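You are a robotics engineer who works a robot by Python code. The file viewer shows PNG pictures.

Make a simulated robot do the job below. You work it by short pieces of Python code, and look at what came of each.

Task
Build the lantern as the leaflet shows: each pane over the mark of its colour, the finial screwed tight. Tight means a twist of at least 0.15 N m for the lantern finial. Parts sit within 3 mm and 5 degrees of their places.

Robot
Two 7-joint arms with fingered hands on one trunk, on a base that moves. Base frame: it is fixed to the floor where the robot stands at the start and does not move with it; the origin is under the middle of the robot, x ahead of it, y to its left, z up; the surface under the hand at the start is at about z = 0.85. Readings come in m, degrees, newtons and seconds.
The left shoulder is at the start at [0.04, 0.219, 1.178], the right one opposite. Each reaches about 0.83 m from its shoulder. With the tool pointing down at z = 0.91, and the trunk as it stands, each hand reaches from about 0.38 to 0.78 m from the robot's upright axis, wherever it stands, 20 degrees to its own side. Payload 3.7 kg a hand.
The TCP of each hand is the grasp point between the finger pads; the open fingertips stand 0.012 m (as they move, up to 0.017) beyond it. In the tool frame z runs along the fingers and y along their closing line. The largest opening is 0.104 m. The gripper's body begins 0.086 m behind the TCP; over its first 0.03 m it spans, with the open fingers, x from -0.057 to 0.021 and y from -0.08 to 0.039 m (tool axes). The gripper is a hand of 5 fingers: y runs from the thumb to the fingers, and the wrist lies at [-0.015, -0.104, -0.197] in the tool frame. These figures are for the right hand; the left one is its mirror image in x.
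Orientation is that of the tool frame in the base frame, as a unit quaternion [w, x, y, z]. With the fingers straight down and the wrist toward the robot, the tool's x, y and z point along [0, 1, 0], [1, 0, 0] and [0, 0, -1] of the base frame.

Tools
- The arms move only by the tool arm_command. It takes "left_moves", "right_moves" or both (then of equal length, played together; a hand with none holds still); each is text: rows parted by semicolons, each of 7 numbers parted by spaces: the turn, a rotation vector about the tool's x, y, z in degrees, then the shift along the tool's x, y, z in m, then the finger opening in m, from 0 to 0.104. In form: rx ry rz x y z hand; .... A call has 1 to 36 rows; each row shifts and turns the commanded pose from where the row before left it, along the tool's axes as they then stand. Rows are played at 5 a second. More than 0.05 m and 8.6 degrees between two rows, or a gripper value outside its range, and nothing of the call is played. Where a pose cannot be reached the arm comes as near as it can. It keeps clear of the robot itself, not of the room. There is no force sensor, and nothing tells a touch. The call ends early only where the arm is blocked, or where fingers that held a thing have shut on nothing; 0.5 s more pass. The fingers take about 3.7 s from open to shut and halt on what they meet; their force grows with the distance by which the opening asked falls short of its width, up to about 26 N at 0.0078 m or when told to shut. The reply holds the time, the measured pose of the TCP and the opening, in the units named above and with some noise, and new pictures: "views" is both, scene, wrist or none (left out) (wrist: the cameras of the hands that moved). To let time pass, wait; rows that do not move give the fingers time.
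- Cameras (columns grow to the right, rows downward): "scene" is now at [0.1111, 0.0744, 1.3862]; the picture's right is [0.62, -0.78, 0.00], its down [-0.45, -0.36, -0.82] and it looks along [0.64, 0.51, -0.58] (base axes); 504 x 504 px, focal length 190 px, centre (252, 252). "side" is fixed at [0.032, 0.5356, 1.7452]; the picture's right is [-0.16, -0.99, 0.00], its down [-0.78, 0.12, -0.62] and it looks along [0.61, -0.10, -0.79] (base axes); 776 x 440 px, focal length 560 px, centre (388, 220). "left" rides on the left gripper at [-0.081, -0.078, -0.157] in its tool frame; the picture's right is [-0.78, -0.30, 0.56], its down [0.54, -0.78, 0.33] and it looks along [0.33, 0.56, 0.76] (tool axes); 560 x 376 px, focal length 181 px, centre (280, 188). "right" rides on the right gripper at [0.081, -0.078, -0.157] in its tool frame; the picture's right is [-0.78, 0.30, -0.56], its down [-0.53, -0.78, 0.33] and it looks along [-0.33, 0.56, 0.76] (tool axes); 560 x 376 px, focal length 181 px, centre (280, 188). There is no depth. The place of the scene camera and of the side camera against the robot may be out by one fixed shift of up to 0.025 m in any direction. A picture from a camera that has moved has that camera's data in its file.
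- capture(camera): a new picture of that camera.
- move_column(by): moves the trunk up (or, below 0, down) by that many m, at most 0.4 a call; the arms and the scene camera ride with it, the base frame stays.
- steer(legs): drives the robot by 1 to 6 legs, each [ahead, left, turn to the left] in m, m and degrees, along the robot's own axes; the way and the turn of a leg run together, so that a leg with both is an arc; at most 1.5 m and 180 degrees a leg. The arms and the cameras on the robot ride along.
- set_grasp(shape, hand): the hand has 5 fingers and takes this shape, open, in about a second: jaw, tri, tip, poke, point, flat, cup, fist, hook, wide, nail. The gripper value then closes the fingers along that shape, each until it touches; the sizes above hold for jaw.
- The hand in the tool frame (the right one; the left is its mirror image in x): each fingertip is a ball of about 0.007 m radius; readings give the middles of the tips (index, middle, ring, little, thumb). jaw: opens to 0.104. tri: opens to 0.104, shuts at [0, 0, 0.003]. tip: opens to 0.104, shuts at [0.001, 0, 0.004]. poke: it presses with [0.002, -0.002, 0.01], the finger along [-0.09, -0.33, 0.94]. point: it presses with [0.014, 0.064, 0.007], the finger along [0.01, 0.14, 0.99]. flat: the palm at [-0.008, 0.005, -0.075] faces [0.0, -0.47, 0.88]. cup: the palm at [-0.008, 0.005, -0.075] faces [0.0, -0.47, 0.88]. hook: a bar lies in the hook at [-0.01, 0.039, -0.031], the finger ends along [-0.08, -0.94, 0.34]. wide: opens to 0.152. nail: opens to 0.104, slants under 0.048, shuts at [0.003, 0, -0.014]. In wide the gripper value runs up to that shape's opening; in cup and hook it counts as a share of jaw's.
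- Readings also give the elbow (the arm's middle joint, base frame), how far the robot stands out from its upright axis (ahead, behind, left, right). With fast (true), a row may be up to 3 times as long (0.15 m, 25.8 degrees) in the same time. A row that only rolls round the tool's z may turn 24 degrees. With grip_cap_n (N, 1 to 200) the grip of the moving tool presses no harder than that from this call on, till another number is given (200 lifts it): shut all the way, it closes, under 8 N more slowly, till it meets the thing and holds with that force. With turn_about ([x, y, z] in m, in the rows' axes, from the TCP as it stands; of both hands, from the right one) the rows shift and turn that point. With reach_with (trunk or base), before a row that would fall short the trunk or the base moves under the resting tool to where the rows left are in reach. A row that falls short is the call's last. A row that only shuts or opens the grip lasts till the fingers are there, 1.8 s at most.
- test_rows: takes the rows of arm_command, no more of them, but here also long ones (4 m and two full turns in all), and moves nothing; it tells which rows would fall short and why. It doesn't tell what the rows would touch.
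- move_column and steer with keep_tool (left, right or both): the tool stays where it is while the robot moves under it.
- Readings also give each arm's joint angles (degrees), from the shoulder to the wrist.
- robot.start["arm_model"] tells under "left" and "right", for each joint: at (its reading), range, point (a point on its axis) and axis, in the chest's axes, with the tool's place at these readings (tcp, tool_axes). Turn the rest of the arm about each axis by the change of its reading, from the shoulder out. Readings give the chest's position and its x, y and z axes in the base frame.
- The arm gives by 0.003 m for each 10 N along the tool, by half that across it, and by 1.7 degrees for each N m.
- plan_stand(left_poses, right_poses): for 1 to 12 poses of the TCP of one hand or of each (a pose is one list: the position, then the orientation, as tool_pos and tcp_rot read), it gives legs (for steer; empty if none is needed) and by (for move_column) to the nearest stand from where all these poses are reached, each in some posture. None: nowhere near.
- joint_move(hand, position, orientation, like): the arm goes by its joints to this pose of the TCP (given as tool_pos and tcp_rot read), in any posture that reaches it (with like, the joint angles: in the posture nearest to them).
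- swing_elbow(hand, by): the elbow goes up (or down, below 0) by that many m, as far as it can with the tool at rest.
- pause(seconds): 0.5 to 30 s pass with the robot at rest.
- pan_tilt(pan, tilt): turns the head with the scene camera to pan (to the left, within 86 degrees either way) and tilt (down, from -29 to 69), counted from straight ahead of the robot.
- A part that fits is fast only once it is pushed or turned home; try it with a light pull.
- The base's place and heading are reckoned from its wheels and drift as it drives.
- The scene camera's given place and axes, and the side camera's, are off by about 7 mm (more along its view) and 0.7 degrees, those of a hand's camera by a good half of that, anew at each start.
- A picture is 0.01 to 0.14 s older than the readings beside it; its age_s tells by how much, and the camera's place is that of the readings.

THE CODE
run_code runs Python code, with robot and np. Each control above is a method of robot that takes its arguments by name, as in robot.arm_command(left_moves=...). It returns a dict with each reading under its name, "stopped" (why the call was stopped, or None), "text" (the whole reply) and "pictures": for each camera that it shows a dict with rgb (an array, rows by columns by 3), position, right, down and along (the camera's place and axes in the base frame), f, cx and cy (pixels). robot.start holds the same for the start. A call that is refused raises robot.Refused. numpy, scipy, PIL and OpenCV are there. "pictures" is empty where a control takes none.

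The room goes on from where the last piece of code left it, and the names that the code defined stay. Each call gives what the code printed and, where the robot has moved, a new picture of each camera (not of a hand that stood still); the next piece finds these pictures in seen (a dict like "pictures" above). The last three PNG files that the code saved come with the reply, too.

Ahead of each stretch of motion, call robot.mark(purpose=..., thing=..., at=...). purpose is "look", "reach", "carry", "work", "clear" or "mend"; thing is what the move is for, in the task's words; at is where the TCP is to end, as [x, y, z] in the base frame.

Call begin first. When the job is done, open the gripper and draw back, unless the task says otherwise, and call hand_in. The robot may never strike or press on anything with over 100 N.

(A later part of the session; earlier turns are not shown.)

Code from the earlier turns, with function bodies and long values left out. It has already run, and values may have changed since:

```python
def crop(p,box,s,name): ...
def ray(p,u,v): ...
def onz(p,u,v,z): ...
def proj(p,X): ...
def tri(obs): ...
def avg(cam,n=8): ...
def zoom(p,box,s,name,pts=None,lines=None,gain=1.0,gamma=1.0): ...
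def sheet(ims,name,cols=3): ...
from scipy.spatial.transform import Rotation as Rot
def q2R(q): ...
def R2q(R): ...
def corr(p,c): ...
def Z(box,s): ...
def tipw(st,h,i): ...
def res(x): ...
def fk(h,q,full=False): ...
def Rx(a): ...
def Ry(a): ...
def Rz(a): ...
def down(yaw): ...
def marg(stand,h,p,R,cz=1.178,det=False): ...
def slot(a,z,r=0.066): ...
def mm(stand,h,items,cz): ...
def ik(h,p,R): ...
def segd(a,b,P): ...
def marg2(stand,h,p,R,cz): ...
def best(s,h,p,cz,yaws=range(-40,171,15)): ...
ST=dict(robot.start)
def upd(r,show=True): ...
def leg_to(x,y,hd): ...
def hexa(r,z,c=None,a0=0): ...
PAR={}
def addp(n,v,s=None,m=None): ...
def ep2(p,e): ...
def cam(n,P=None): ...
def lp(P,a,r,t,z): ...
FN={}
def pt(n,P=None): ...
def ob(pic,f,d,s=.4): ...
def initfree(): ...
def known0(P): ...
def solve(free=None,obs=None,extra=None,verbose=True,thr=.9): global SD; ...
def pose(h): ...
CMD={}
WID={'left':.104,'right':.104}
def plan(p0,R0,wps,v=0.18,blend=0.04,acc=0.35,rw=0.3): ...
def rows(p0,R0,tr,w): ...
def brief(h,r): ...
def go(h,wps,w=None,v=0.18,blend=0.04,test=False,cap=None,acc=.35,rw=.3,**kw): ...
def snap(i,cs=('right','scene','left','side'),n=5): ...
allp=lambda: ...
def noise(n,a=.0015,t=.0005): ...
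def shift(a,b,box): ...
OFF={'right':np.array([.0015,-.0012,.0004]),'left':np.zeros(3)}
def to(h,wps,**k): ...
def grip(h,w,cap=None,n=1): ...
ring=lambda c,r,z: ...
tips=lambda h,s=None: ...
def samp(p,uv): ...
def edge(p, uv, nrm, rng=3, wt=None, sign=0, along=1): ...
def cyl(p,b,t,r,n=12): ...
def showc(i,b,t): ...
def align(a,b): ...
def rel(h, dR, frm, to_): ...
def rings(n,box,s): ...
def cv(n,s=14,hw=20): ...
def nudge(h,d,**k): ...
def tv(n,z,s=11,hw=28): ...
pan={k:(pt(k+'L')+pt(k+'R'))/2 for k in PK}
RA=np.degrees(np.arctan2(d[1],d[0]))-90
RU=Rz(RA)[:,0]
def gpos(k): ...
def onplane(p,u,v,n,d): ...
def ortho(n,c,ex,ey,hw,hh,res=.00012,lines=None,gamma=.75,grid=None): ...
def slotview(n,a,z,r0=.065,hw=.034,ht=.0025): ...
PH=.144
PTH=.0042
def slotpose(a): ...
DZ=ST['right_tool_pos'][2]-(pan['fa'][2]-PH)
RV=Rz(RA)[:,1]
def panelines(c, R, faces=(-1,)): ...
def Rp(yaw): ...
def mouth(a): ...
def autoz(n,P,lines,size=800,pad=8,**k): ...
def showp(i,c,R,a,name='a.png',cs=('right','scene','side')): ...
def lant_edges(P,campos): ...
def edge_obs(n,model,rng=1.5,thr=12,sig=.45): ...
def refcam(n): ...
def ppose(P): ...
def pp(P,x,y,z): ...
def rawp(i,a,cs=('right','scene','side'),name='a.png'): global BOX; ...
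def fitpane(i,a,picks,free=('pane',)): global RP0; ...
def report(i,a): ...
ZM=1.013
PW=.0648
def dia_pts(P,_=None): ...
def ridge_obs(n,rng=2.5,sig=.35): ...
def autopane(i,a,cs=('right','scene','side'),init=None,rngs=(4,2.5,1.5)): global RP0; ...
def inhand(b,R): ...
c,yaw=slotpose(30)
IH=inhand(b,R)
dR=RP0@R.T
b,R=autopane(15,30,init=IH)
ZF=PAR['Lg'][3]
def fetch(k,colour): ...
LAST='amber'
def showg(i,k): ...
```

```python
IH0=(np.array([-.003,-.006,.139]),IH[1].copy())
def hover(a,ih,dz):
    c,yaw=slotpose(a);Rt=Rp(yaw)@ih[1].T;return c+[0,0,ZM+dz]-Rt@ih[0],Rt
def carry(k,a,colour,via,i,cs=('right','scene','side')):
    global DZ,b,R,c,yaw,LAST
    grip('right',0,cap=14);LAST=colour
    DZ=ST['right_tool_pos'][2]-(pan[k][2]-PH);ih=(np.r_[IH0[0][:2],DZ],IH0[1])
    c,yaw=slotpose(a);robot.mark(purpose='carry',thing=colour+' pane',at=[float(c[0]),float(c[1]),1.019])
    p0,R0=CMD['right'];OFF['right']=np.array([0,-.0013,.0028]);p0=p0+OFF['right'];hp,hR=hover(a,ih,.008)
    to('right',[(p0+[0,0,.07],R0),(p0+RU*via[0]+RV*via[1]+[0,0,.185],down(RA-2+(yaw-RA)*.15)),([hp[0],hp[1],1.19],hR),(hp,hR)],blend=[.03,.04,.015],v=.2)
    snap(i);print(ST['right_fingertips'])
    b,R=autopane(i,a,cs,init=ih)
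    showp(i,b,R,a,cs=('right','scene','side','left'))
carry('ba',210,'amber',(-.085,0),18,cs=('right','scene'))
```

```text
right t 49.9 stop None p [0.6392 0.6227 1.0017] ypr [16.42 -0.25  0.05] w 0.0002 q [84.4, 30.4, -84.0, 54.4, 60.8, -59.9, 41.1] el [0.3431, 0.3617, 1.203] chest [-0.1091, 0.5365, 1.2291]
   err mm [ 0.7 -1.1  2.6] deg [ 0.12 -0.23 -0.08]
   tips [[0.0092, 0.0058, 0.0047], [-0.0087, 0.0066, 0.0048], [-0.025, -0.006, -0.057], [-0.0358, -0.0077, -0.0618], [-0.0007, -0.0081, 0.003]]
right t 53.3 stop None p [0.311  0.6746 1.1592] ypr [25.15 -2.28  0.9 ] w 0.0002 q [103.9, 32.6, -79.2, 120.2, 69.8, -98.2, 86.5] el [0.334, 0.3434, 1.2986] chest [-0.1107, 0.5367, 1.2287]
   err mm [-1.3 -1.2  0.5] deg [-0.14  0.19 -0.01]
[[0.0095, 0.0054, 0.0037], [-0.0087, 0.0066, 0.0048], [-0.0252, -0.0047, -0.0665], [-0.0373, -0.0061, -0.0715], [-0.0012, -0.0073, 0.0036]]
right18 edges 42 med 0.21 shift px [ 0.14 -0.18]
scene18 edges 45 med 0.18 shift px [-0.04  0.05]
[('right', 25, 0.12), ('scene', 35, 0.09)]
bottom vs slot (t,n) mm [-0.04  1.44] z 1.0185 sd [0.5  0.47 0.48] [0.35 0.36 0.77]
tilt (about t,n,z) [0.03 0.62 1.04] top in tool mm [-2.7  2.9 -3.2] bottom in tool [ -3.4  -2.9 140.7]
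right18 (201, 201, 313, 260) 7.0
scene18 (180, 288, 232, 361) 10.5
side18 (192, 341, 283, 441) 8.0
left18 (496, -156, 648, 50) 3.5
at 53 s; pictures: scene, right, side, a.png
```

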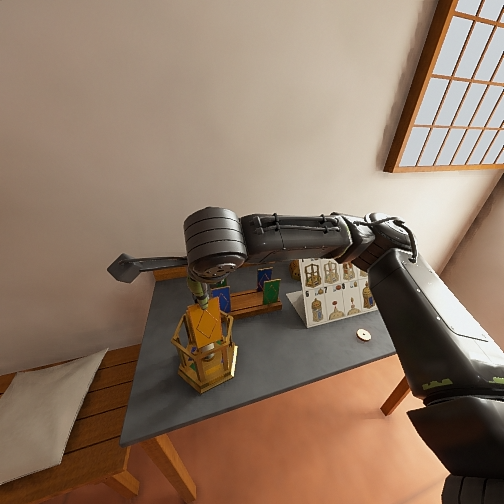

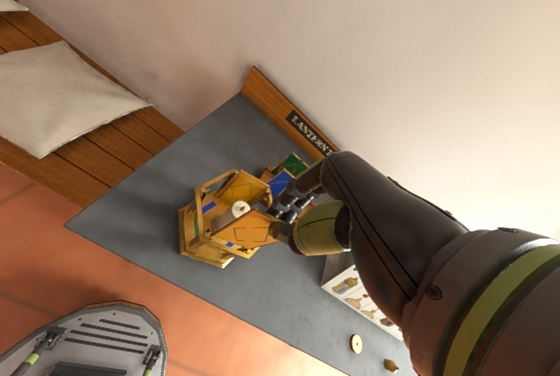

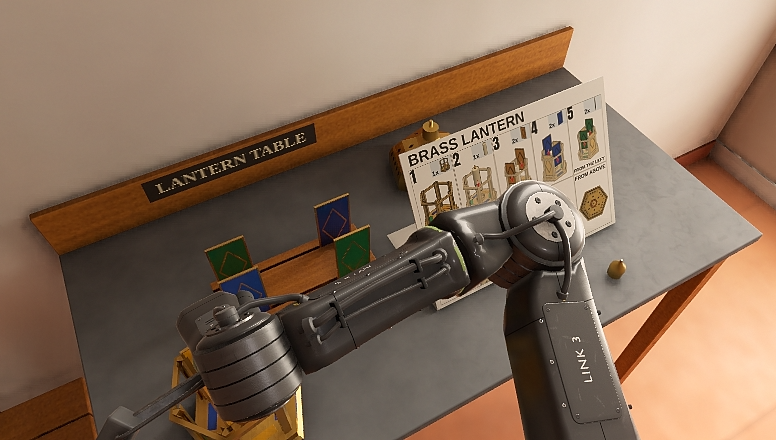

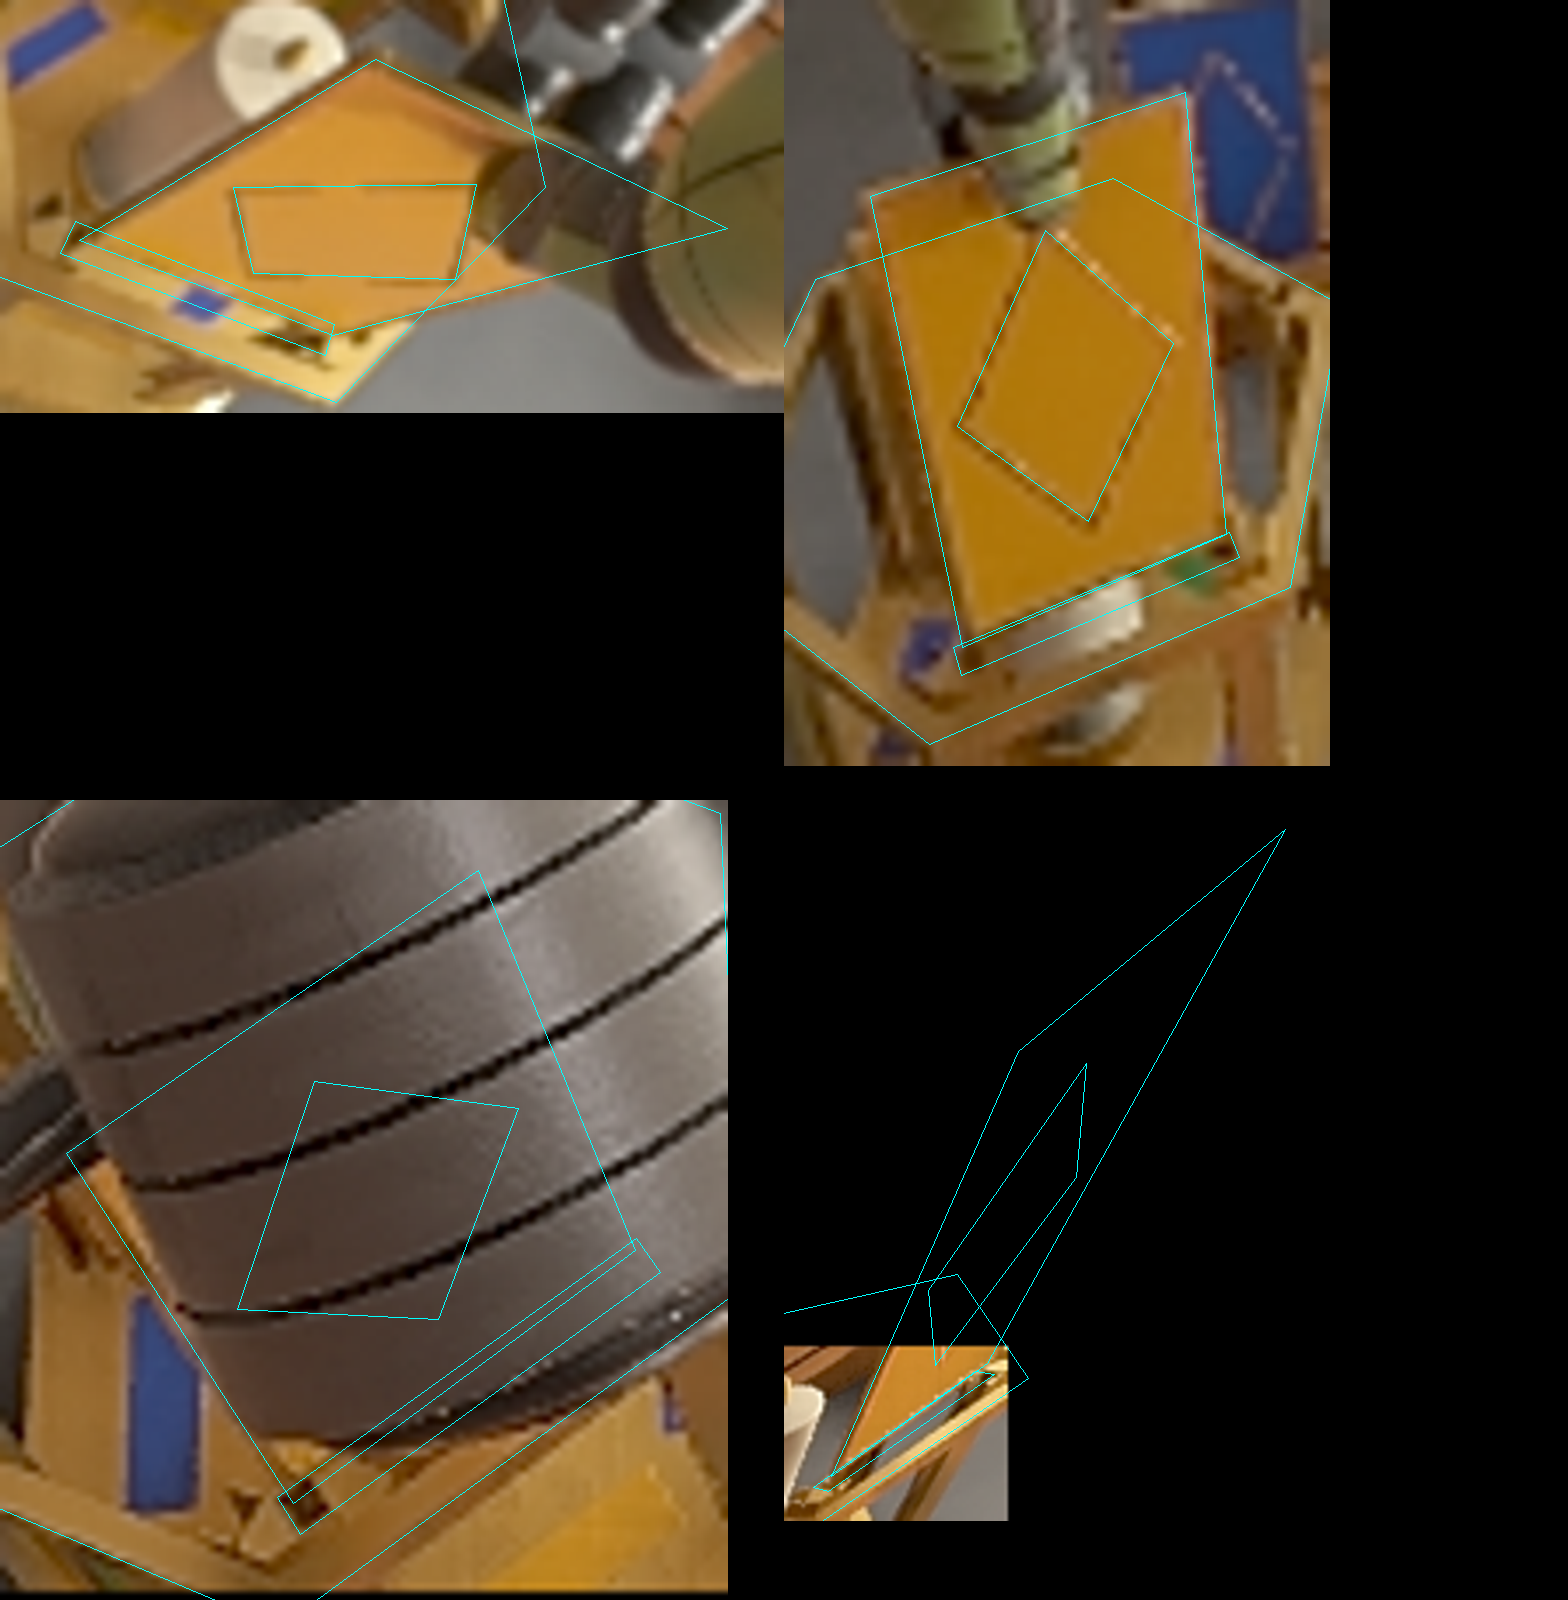

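```python
def chk(i,a,zb,cs=('right','scene','left')):
    ims=[]
    for k in cs:
        if 'n_%s%d'%(k,i) not in PAR: refcam(k+str(i))
        ims+= [slotview(k+str(i),a,ZM,ht=.0038),slotview(k+str(i),a,zb,hw=PW/2,ht=PTH/2)]
    sheet(ims,'b.png',2)
chk(18,210,b[2],('right','scene','left','side'))
```

```text
left18 edges 37 med 0.32 shift px [ 1.35 -0.27]
side18 edges 35 med 0.41 shift px [-0.1  -0.51]
at 53 s; pictures: b.png
```

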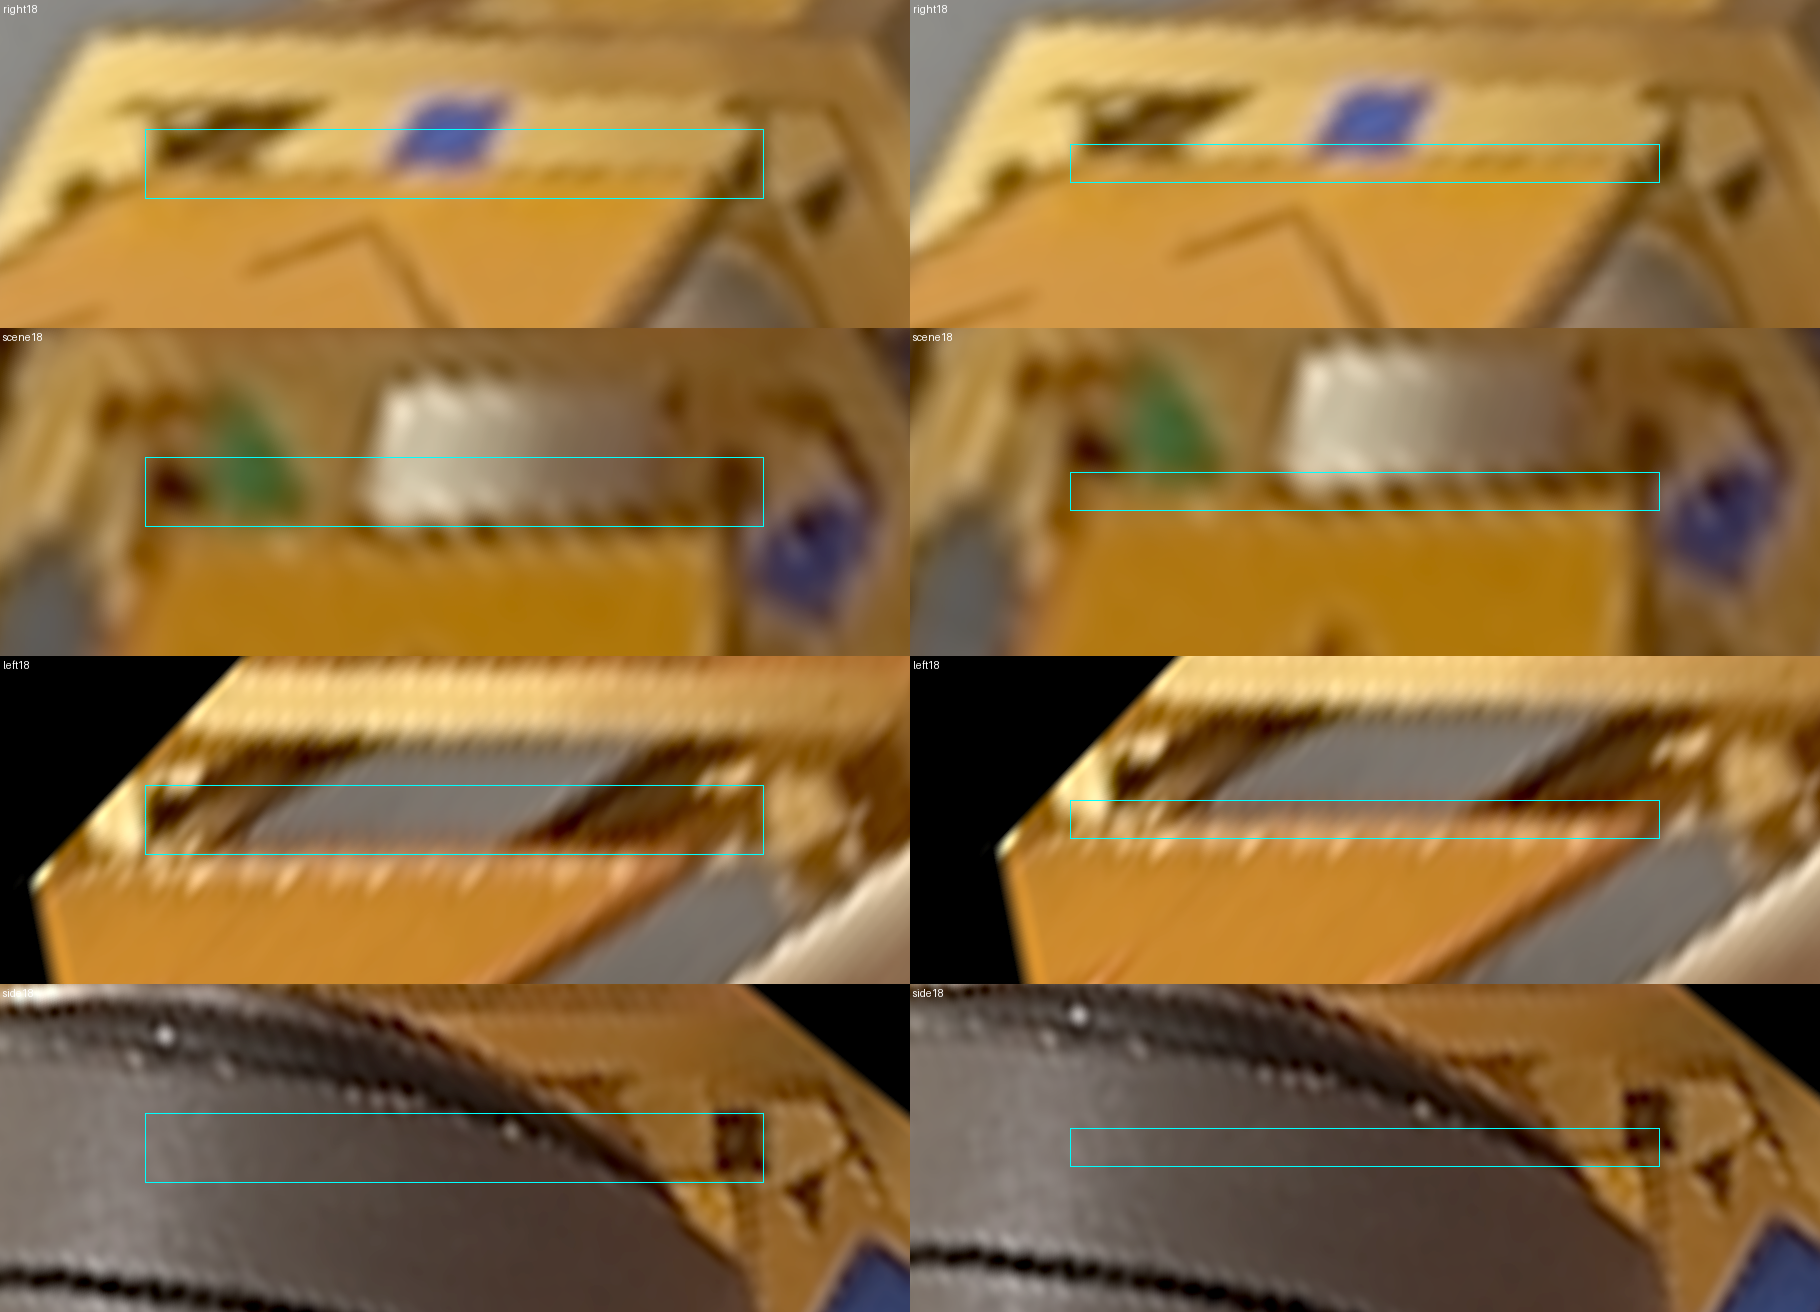

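```python
ZM=1.0122
def enter(i,a,extra=(0,0),cs=('right','scene')):
    global b,R,IH
    IH=inhand(b,R);dR=Rot.from_rotvec(.8*Rot.from_matrix(RP0@R.T).as_rotvec()).as_matrix();e=RP0@[extra[0],extra[1],0]
    go('right',[rel('right',dR,b,c+e+[0,0,ZM+.003]),rel('right',dR,b,c+e+[0,0,ZM-.014])],v=.02,acc=.025,blend=.0008)
    snap(i);b,R=autopane(i,a,cs,init=IH)
    showp(i,b,R,a,cs=('right','scene','side'))
    e=(RP0.T@(b-c))[:2]
    return b[2]<ZM-.010 and np.abs(e).max()<.002 and np.abs(PAR['pane'][3:5]).max()<1.2 and abs(PAR['pane'][5])<2.2
def seat(i):
    top=b+R[:,2]*PH;d=(c-top)*.6;d[2]=ZF-.0012-b[2]
    nudge('right',d,v=.07,acc=.14);snap(i)
    print('bottom z by hand',ST['right_tool_pos'][2]-DZ,'frame shift',shift('side13','side%d'%i,(280,415,310,440)))
if enter(19,210,(0,-.0002)): seat(20)
```

```text
right t 55.5 stop None p [0.3087 0.6752 1.1401] ypr [24.58 -2.71  0.65] w 0.0002 q [102.0, 32.3, -80.9, 122.2, 66.8, -98.0, 89.0] el [0.3361, 0.3456, 1.291] chest [-0.1111, 0.537, 1.2287]
   err mm [-1.7 -0.9  1.7] deg [ 0.26 -0.09  0.25]
right19 edges 50 med 0.31 shift px [0.63 0.03]
scene19 edges 45 med 0.21 shift px [-0.11  0.21]
[('right', 25, 0.08), ('scene', 36, 0.07)]
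bottom vs slot (t,n) mm [-0.67  0.38] z 0.9982 sd [0.52 0.49 0.53] [0.36 0.36 0.63]
tilt (about t,n,z) [ 0.43 -0.17  0.69] top in tool mm [-1.8  2.5 -2. ] bottom in tool [ -3.8  -3.2 141.8]
right19 (204, 201, 314, 259) 7.0
scene19 (180, 296, 232, 364) 11.5
side19 (195, 351, 283, 443) 8.5
right t 58.1 stop None p [0.3107 0.6759 1.0215] ypr [24.57 -2.75  0.81] w 0.0002 q [89.1, 33.2, -92.2, 125.7, 48.1, -91.4, 95.6] el [0.3447, 0.3451, 1.2254] chest [-0.1106, 0.5372, 1.2292]
   err mm [-0.4  0.2  2.9] deg [ 0.42 -0.06  0.25]
bottom z by hand 0.8811382248946221 frame shift (array([ -3.1465, -14.2862], dtype=float32), 0.503)
at 58 s; pictures: scene, right, side, a.png
```

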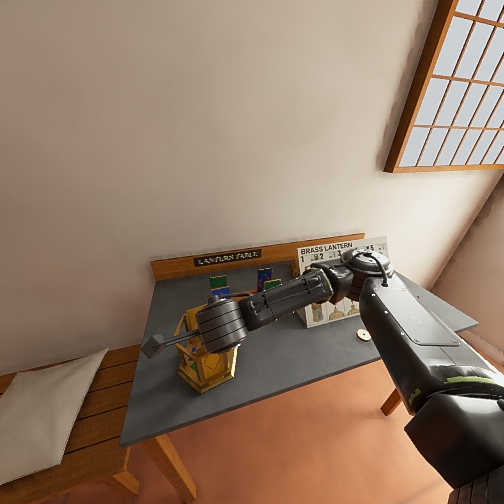

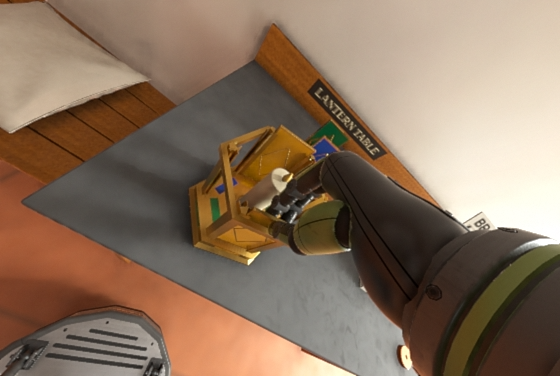

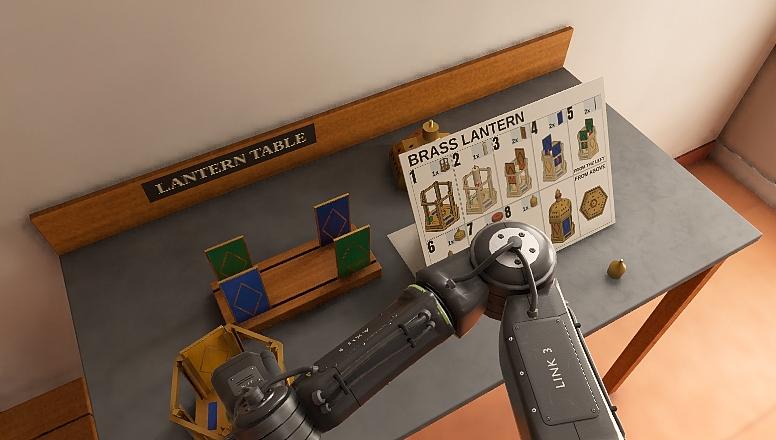

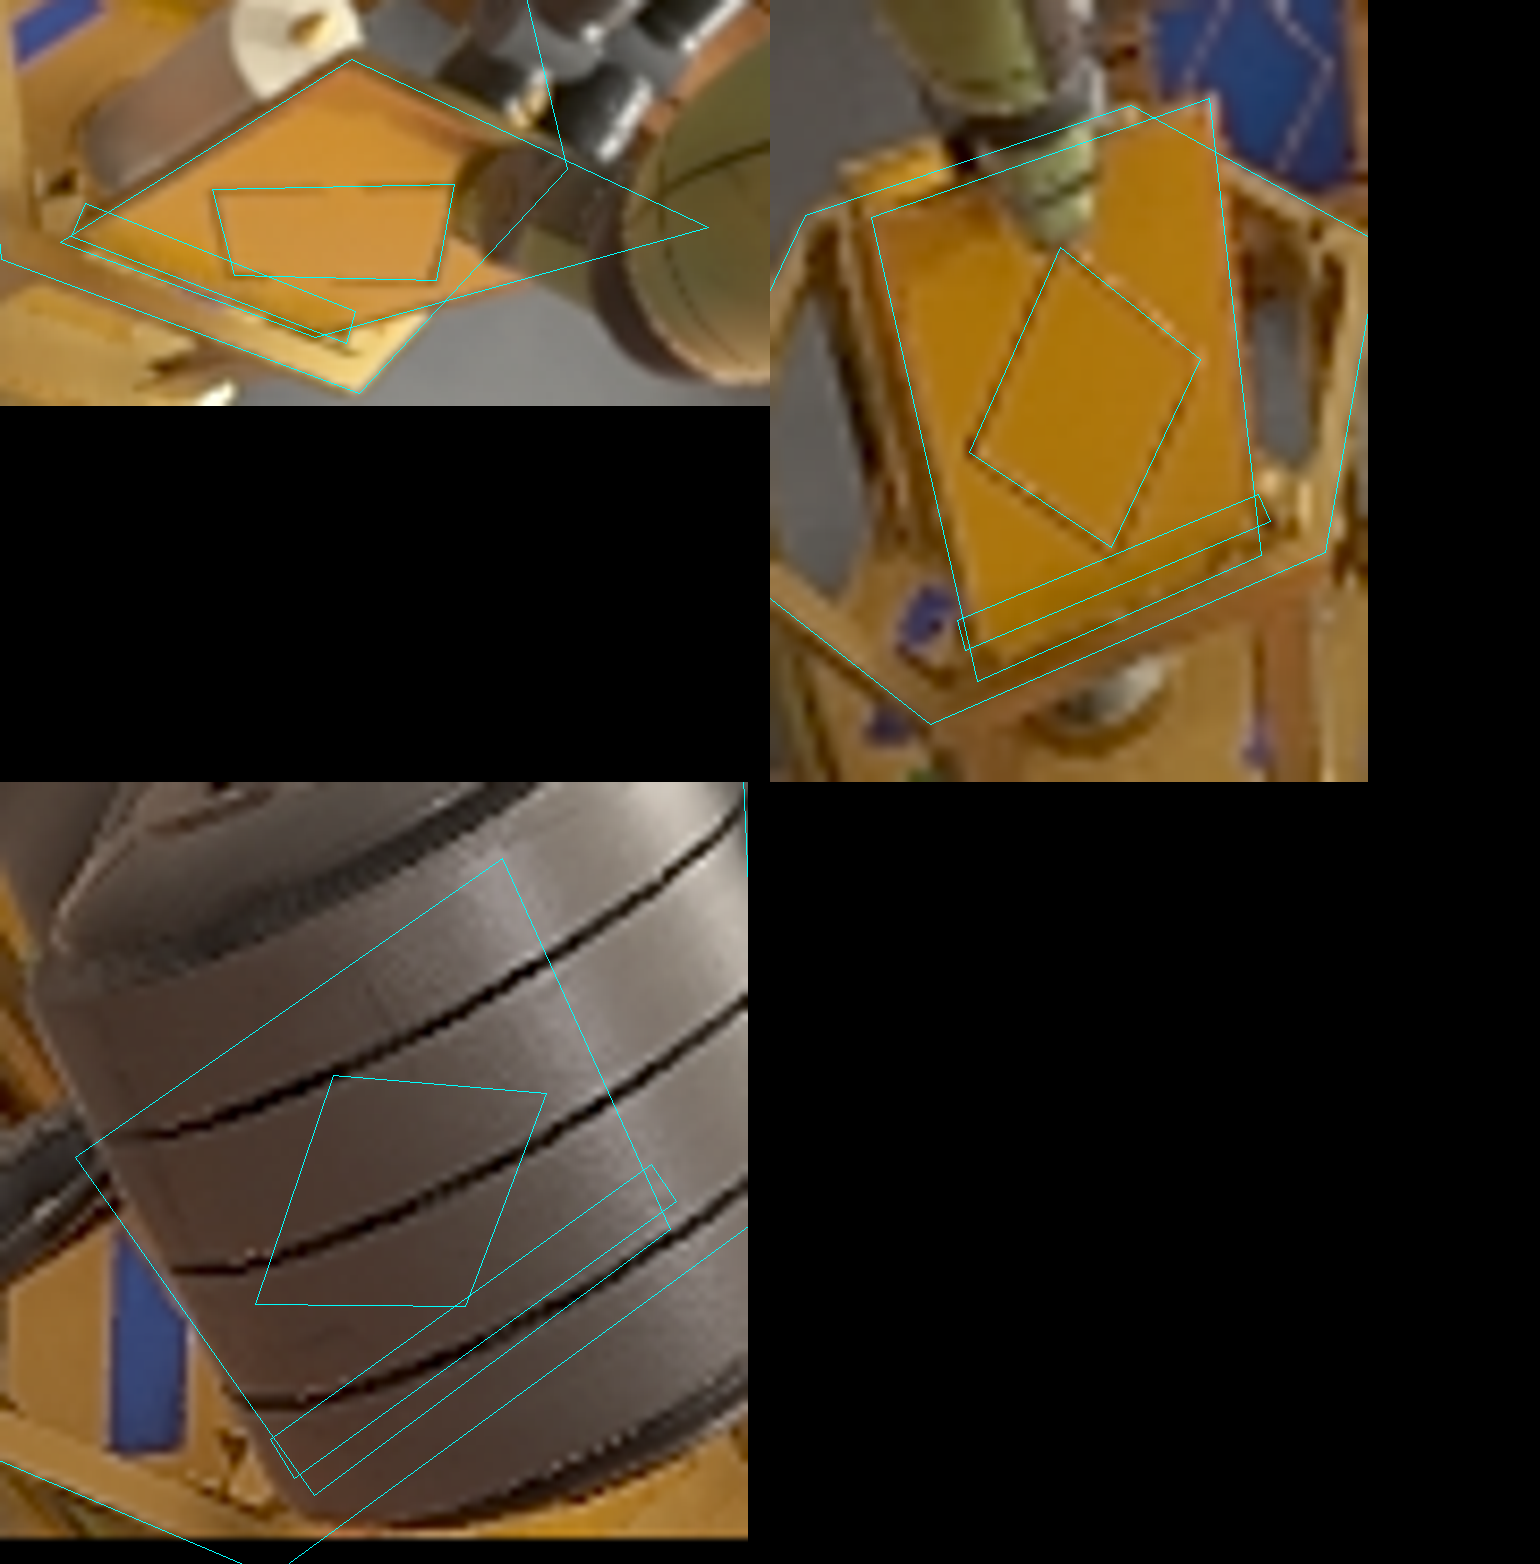

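```python
_go=go
def go(h,wps,**k):
    if not k.get('test'):
        p0,R0=CMD.get(h) or pose(h);tr=plan(p0,R0,wps,k.get('v',.18),k.get('blend',.04),k.get('acc',.35),k.get('rw',.3))
        t=robot.test_rows(**{h+'_moves':rows(p0,R0,tr,WID[h])})
        if 'every row is in reach' not in t['text']: raise RuntimeError(t['text'])
    return _go(h,wps,**k)
IH0=(np.array([-.0035,-.005,.14]),Rot.from_matrix([IH0[1],IH[1]]).mean().as_matrix())
OFF['right']=np.array([.0003,-.0013,.002])
fetch('fb','blue')
snap(21);showg(21,'fb');print('frame shift',shift('side13','side21',(280,415,310,440)))
e=down(RA).T@(pose('right')[0]-gpos('fb'));print(e)
if np.abs(e).max()<.003: carry('fb',90,'blue',(-.012,0),22,cs=('right',))
```

```text
right t 59.6 stop None p [0.3107 0.6748 1.0212] ypr [24.58 -2.71  0.65] w 0.0257 q [89.1, 33.2, -92.2, 125.6, 48.1, -91.4, 95.5] el [0.3418, 0.3438, 1.223] chest [-0.1112, 0.537, 1.2292]
   err mm [-0.4 -0.9  2.6] deg [ 0.26 -0.09  0.25]
   tips [[0.0097, 0.0199, 0.0041], [-0.0088, 0.0197, 0.0043], [-0.0252, -0.0075, -0.0571], [-0.0363, -0.0084, -0.0614], [-0.0002, -0.0206, 0.0031]]
right t 62.5 stop None p [0.5366 0.692  1.0014] ypr [16.58 -0.16 -0.02] w 0.0257 q [87.7, 29.0, -91.7, 76.3, 55.2, -68.6, 65.5] el [0.3425, 0.3697, 1.2167] chest [-0.1106, 0.5372, 1.2285]
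   err mm [0.2 0.5 3. ] deg [ 0.02 -0.16  0.08]
right21 (216, 198, 315, 242) 8.0
side21 (210, 258, 266, 323) 12.0
frame shift (array([ 0.0126, -0.0052], dtype=float32), 0.993)
[ 0.0017  0.0005 -0.001 ]
right t 64.2 stop None p [0.537  0.6918 1.0008] ypr [16.58 -0.32 -0.05] w 0.0019 q [87.7, 28.9, -91.7, 76.2, 55.2, -68.5, 65.5] el [0.3431, 0.3702, 1.2171] chest [-0.1104, 0.5372, 1.2285]
   err mm [0.6 0.3 2.4] deg [ 0.05 -0.32  0.08]
   tips [[0.009, 0.0074, 0.0036], [-0.0086, 0.0074, 0.003], [-0.0243, -0.007, -0.0596], [-0.0355, -0.008, -0.0656], [0.0002, -0.0072, 0.0025]]
right t 67.9 stop None p [0.3674 0.7708 1.1588] ypr [84.83 -2.5   0.46] w 0.002 q [94.3, 27.3, -73.4, 86.6, 91.4, -69.0, 2.9] el [0.342, 0.3765, 1.2593] chest [-0.1103, 0.5386, 1.2292]
   err mm [-0.8 -0.6  1.8] deg [ 0.09 -0.17  0.19]
[[0.0092, 0.007, 0.004], [-0.0086, 0.0074, 0.003], [-0.0244, -0.004, -0.0653], [-0.0371, -0.0052, -0.0696], [0.0002, -0.0072, 0.0025]]
right22 edges 78 med 0.13 shift px [-0.33 -0.25]
[('right', 34, 0.08)]
bottom vs slot (t,n) mm [-5.04  0.23] z 1.0187 sd [0.6  0.53 1.14] [0.43 0.54 0.79]
tilt (about t,n,z) [-0.31  2.03 -1.84] top in tool mm [-2.8  1.3 -3.7] bottom in tool [  1.1  -6.1 140. ]
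right22 (202, 200, 315, 261) 7.0
scene22 (155, 267, 195, 345) 10.0
side22 (128, 301, 191, 418) 6.5
left22 (434, -80, 477, 56) 5.5
at 68 s; pictures: scene, right, side, b.png, a.png
```

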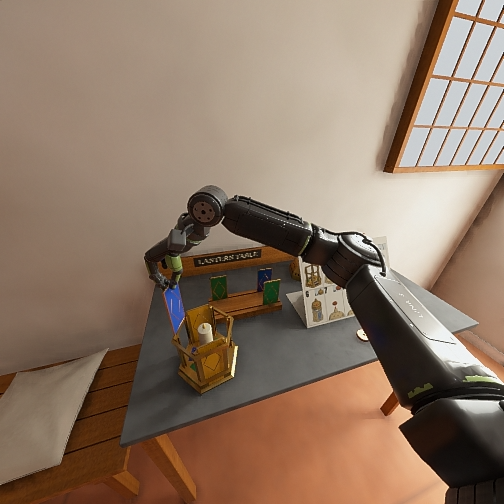

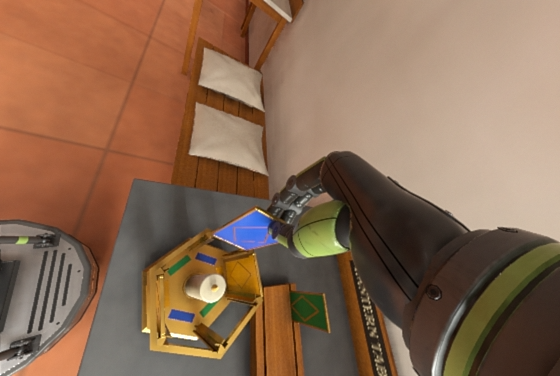

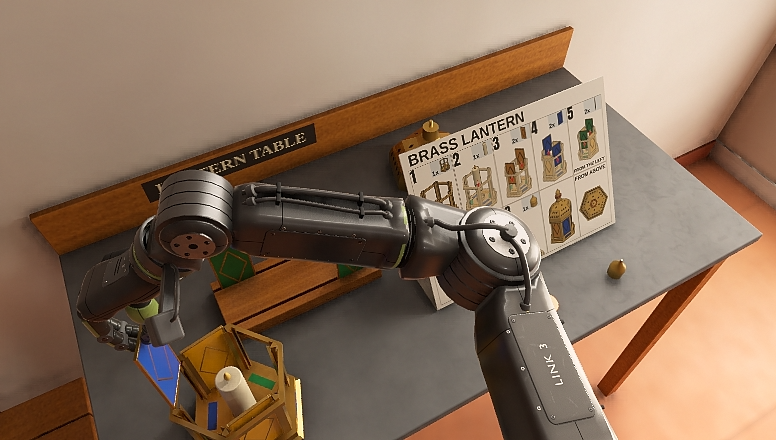

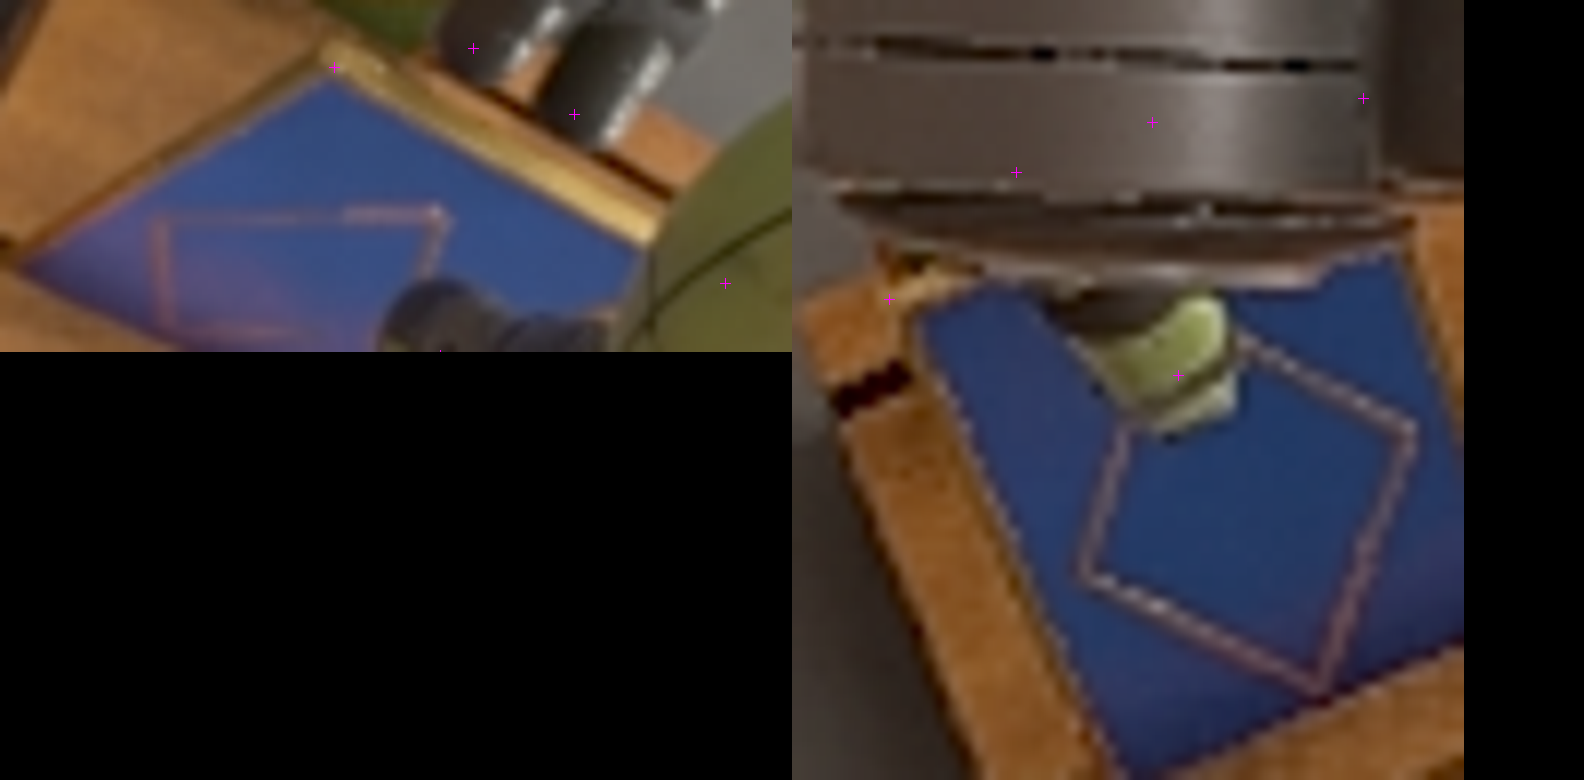

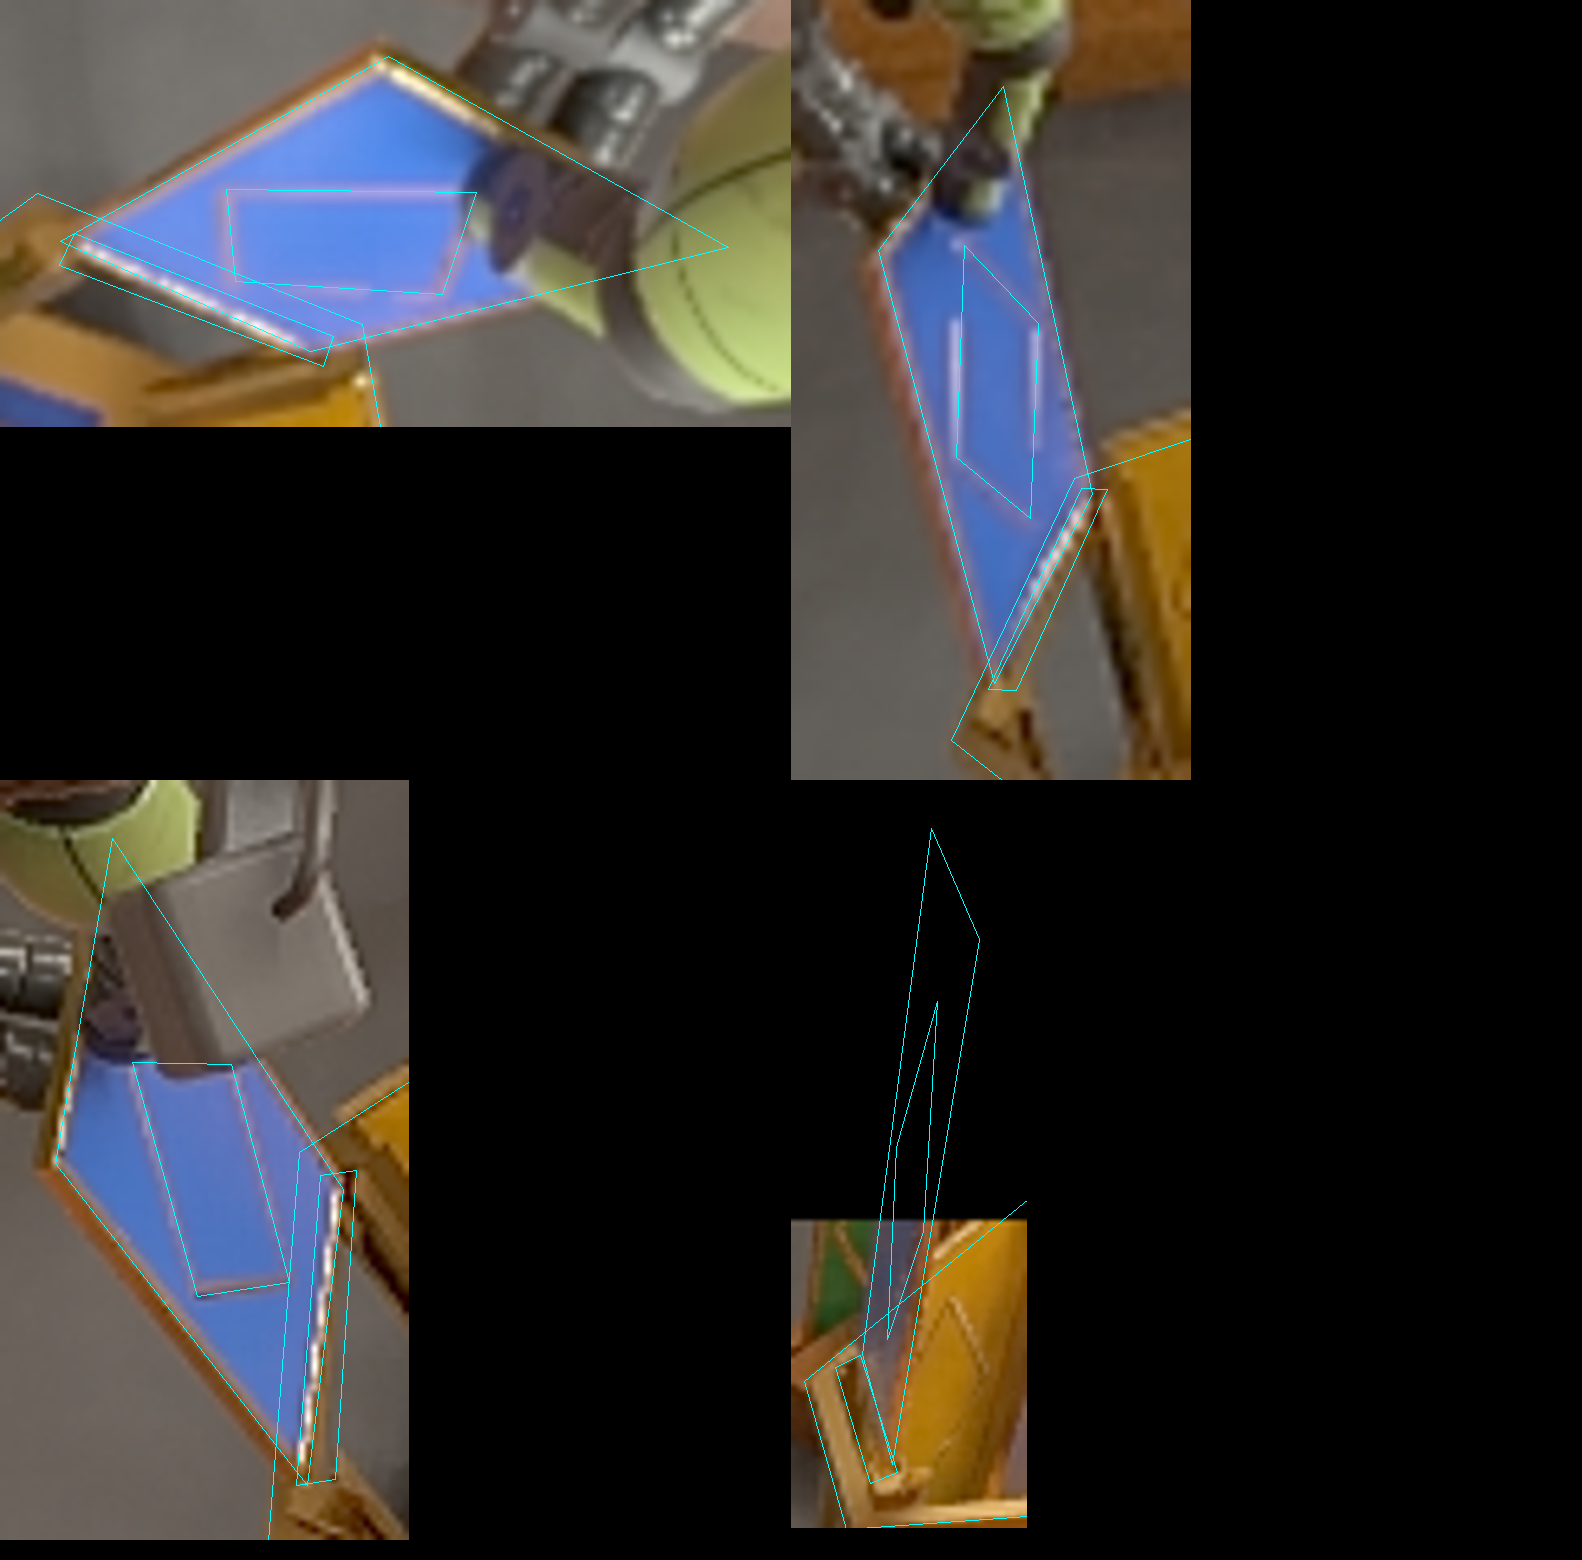

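```python
addp('bw',[.0027,.003],[.0005,.001])
def glass_pts(P):
    w=PW/2-P['bw'][0];z0=P['bw'][1];z1=PH-z0;V=[pp(P,x,-PTH/2+.0002,z) for x,z in ((-w,z0),(w,z0),(w,z1),(-w,z1),(-w,z0))]
    return [(V[j]+(V[j+1]-V[j])*t,V[j+1]-V[j]) for j in range(4) for t in np.linspace(.08,.92,12)]
def glass_obs(n,rng,sig=.4):
    p=cam(n);E=glass_pts(PAR);X=np.array([e[0] for e in E]);D=np.array([e[1] for e in E])
    uv=proj(p,X);t=proj(p,X+D*.01)-uv;t/=np.linalg.norm(t,axis=1)[:,None];nr=np.stack([-t[:,1],t[:,0]],1)
    nr*=np.sign(((uv.mean(0)-uv)*nr).sum(1))[:,None]
    wt={'blue':[-1,0,1],'green':[-1,1,0]}[LAST]
    s,g=edge(p,uv,nr,rng,wt,1,.8);tgt=uv+nr*s[:,None]
    ok=(g>10)&(np.abs(s)<rng-.1)&(X[:,2]>ZM+.002)&(samp(p,tgt+nr*2)@wt>12)&(uv[:,1]>3)
    return lambda P:(((proj(cam(n,P),np.array([e[0] for e in glass_pts(P)]))-tgt)*nr).sum(1)/sig)[ok]
_ap=autopane
def autopane(i,a,cs=('right','scene','side'),init=None,rngs=(4,2.5,1.5)):
    _ap(i,a,cs,init,rngs)
    for rg in (2.5,1.5):
        fs=[ridge_obs(k+str(i),1.5,.5)[0] for k in cs];gs=[glass_obs(k+str(i),rg) for k in cs];solve(['pane','bw'],[],fs+gs,False)
    print('glass',[(k,len(f(PAR)),float(np.median(np.abs(f(PAR)*.4)).round(2))) for k,f in zip(cs,gs)],PAR['bw'])
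    return report(i,a)
b,R=autopane(22,90)
showp(22,b,R,90);chk(22,90,b[2],('right','scene','left','side'))
```

```text
right22 edges 78 med 0.13 shift px [-0.33 -0.25]
scene22 edges 36 med 0.41 shift px [0.32 0.23]
side22 edges 48 med 0.15 shift px [-0.21 -0.01]
[('right', 32, 0.28), ('scene', 28, 0.31), ('side', 27, 0.12)]
bottom vs slot (t,n) mm [-3.76  0.87] z 1.0176 sd [0.57 0.38 0.99] [0.31 0.5  0.51]
tilt (about t,n,z) [-0.31  1.28 -1.93] top in tool mm [-2.1  1.8 -2.7] bottom in tool [ -0.1  -5.4 141.1]
glass [('right', 37, 0.11), ('scene', 40, 0.39), ('side', 33, 0.24)] [0.0023 0.0055]
bottom vs slot (t,n) mm [-4.51  0.02] z 1.0188 sd [0.45 0.33 0.71] [0.27 0.35 0.35]
tilt (about t,n,z) [-0.54  1.78 -2.02] top in tool mm [-2.7  1.6 -3.9] bottom in tool [  0.6  -6.3 139.9]
right22 (202, 199, 315, 261) 7.0
scene22 (155, 267, 195, 345) 10.0
side22 (127, 301, 191, 418) 6.5
left22 edges 35 med 0.31 shift px [1.08 0.1 ]
at 68 s; pictures: a.png, b.png
```

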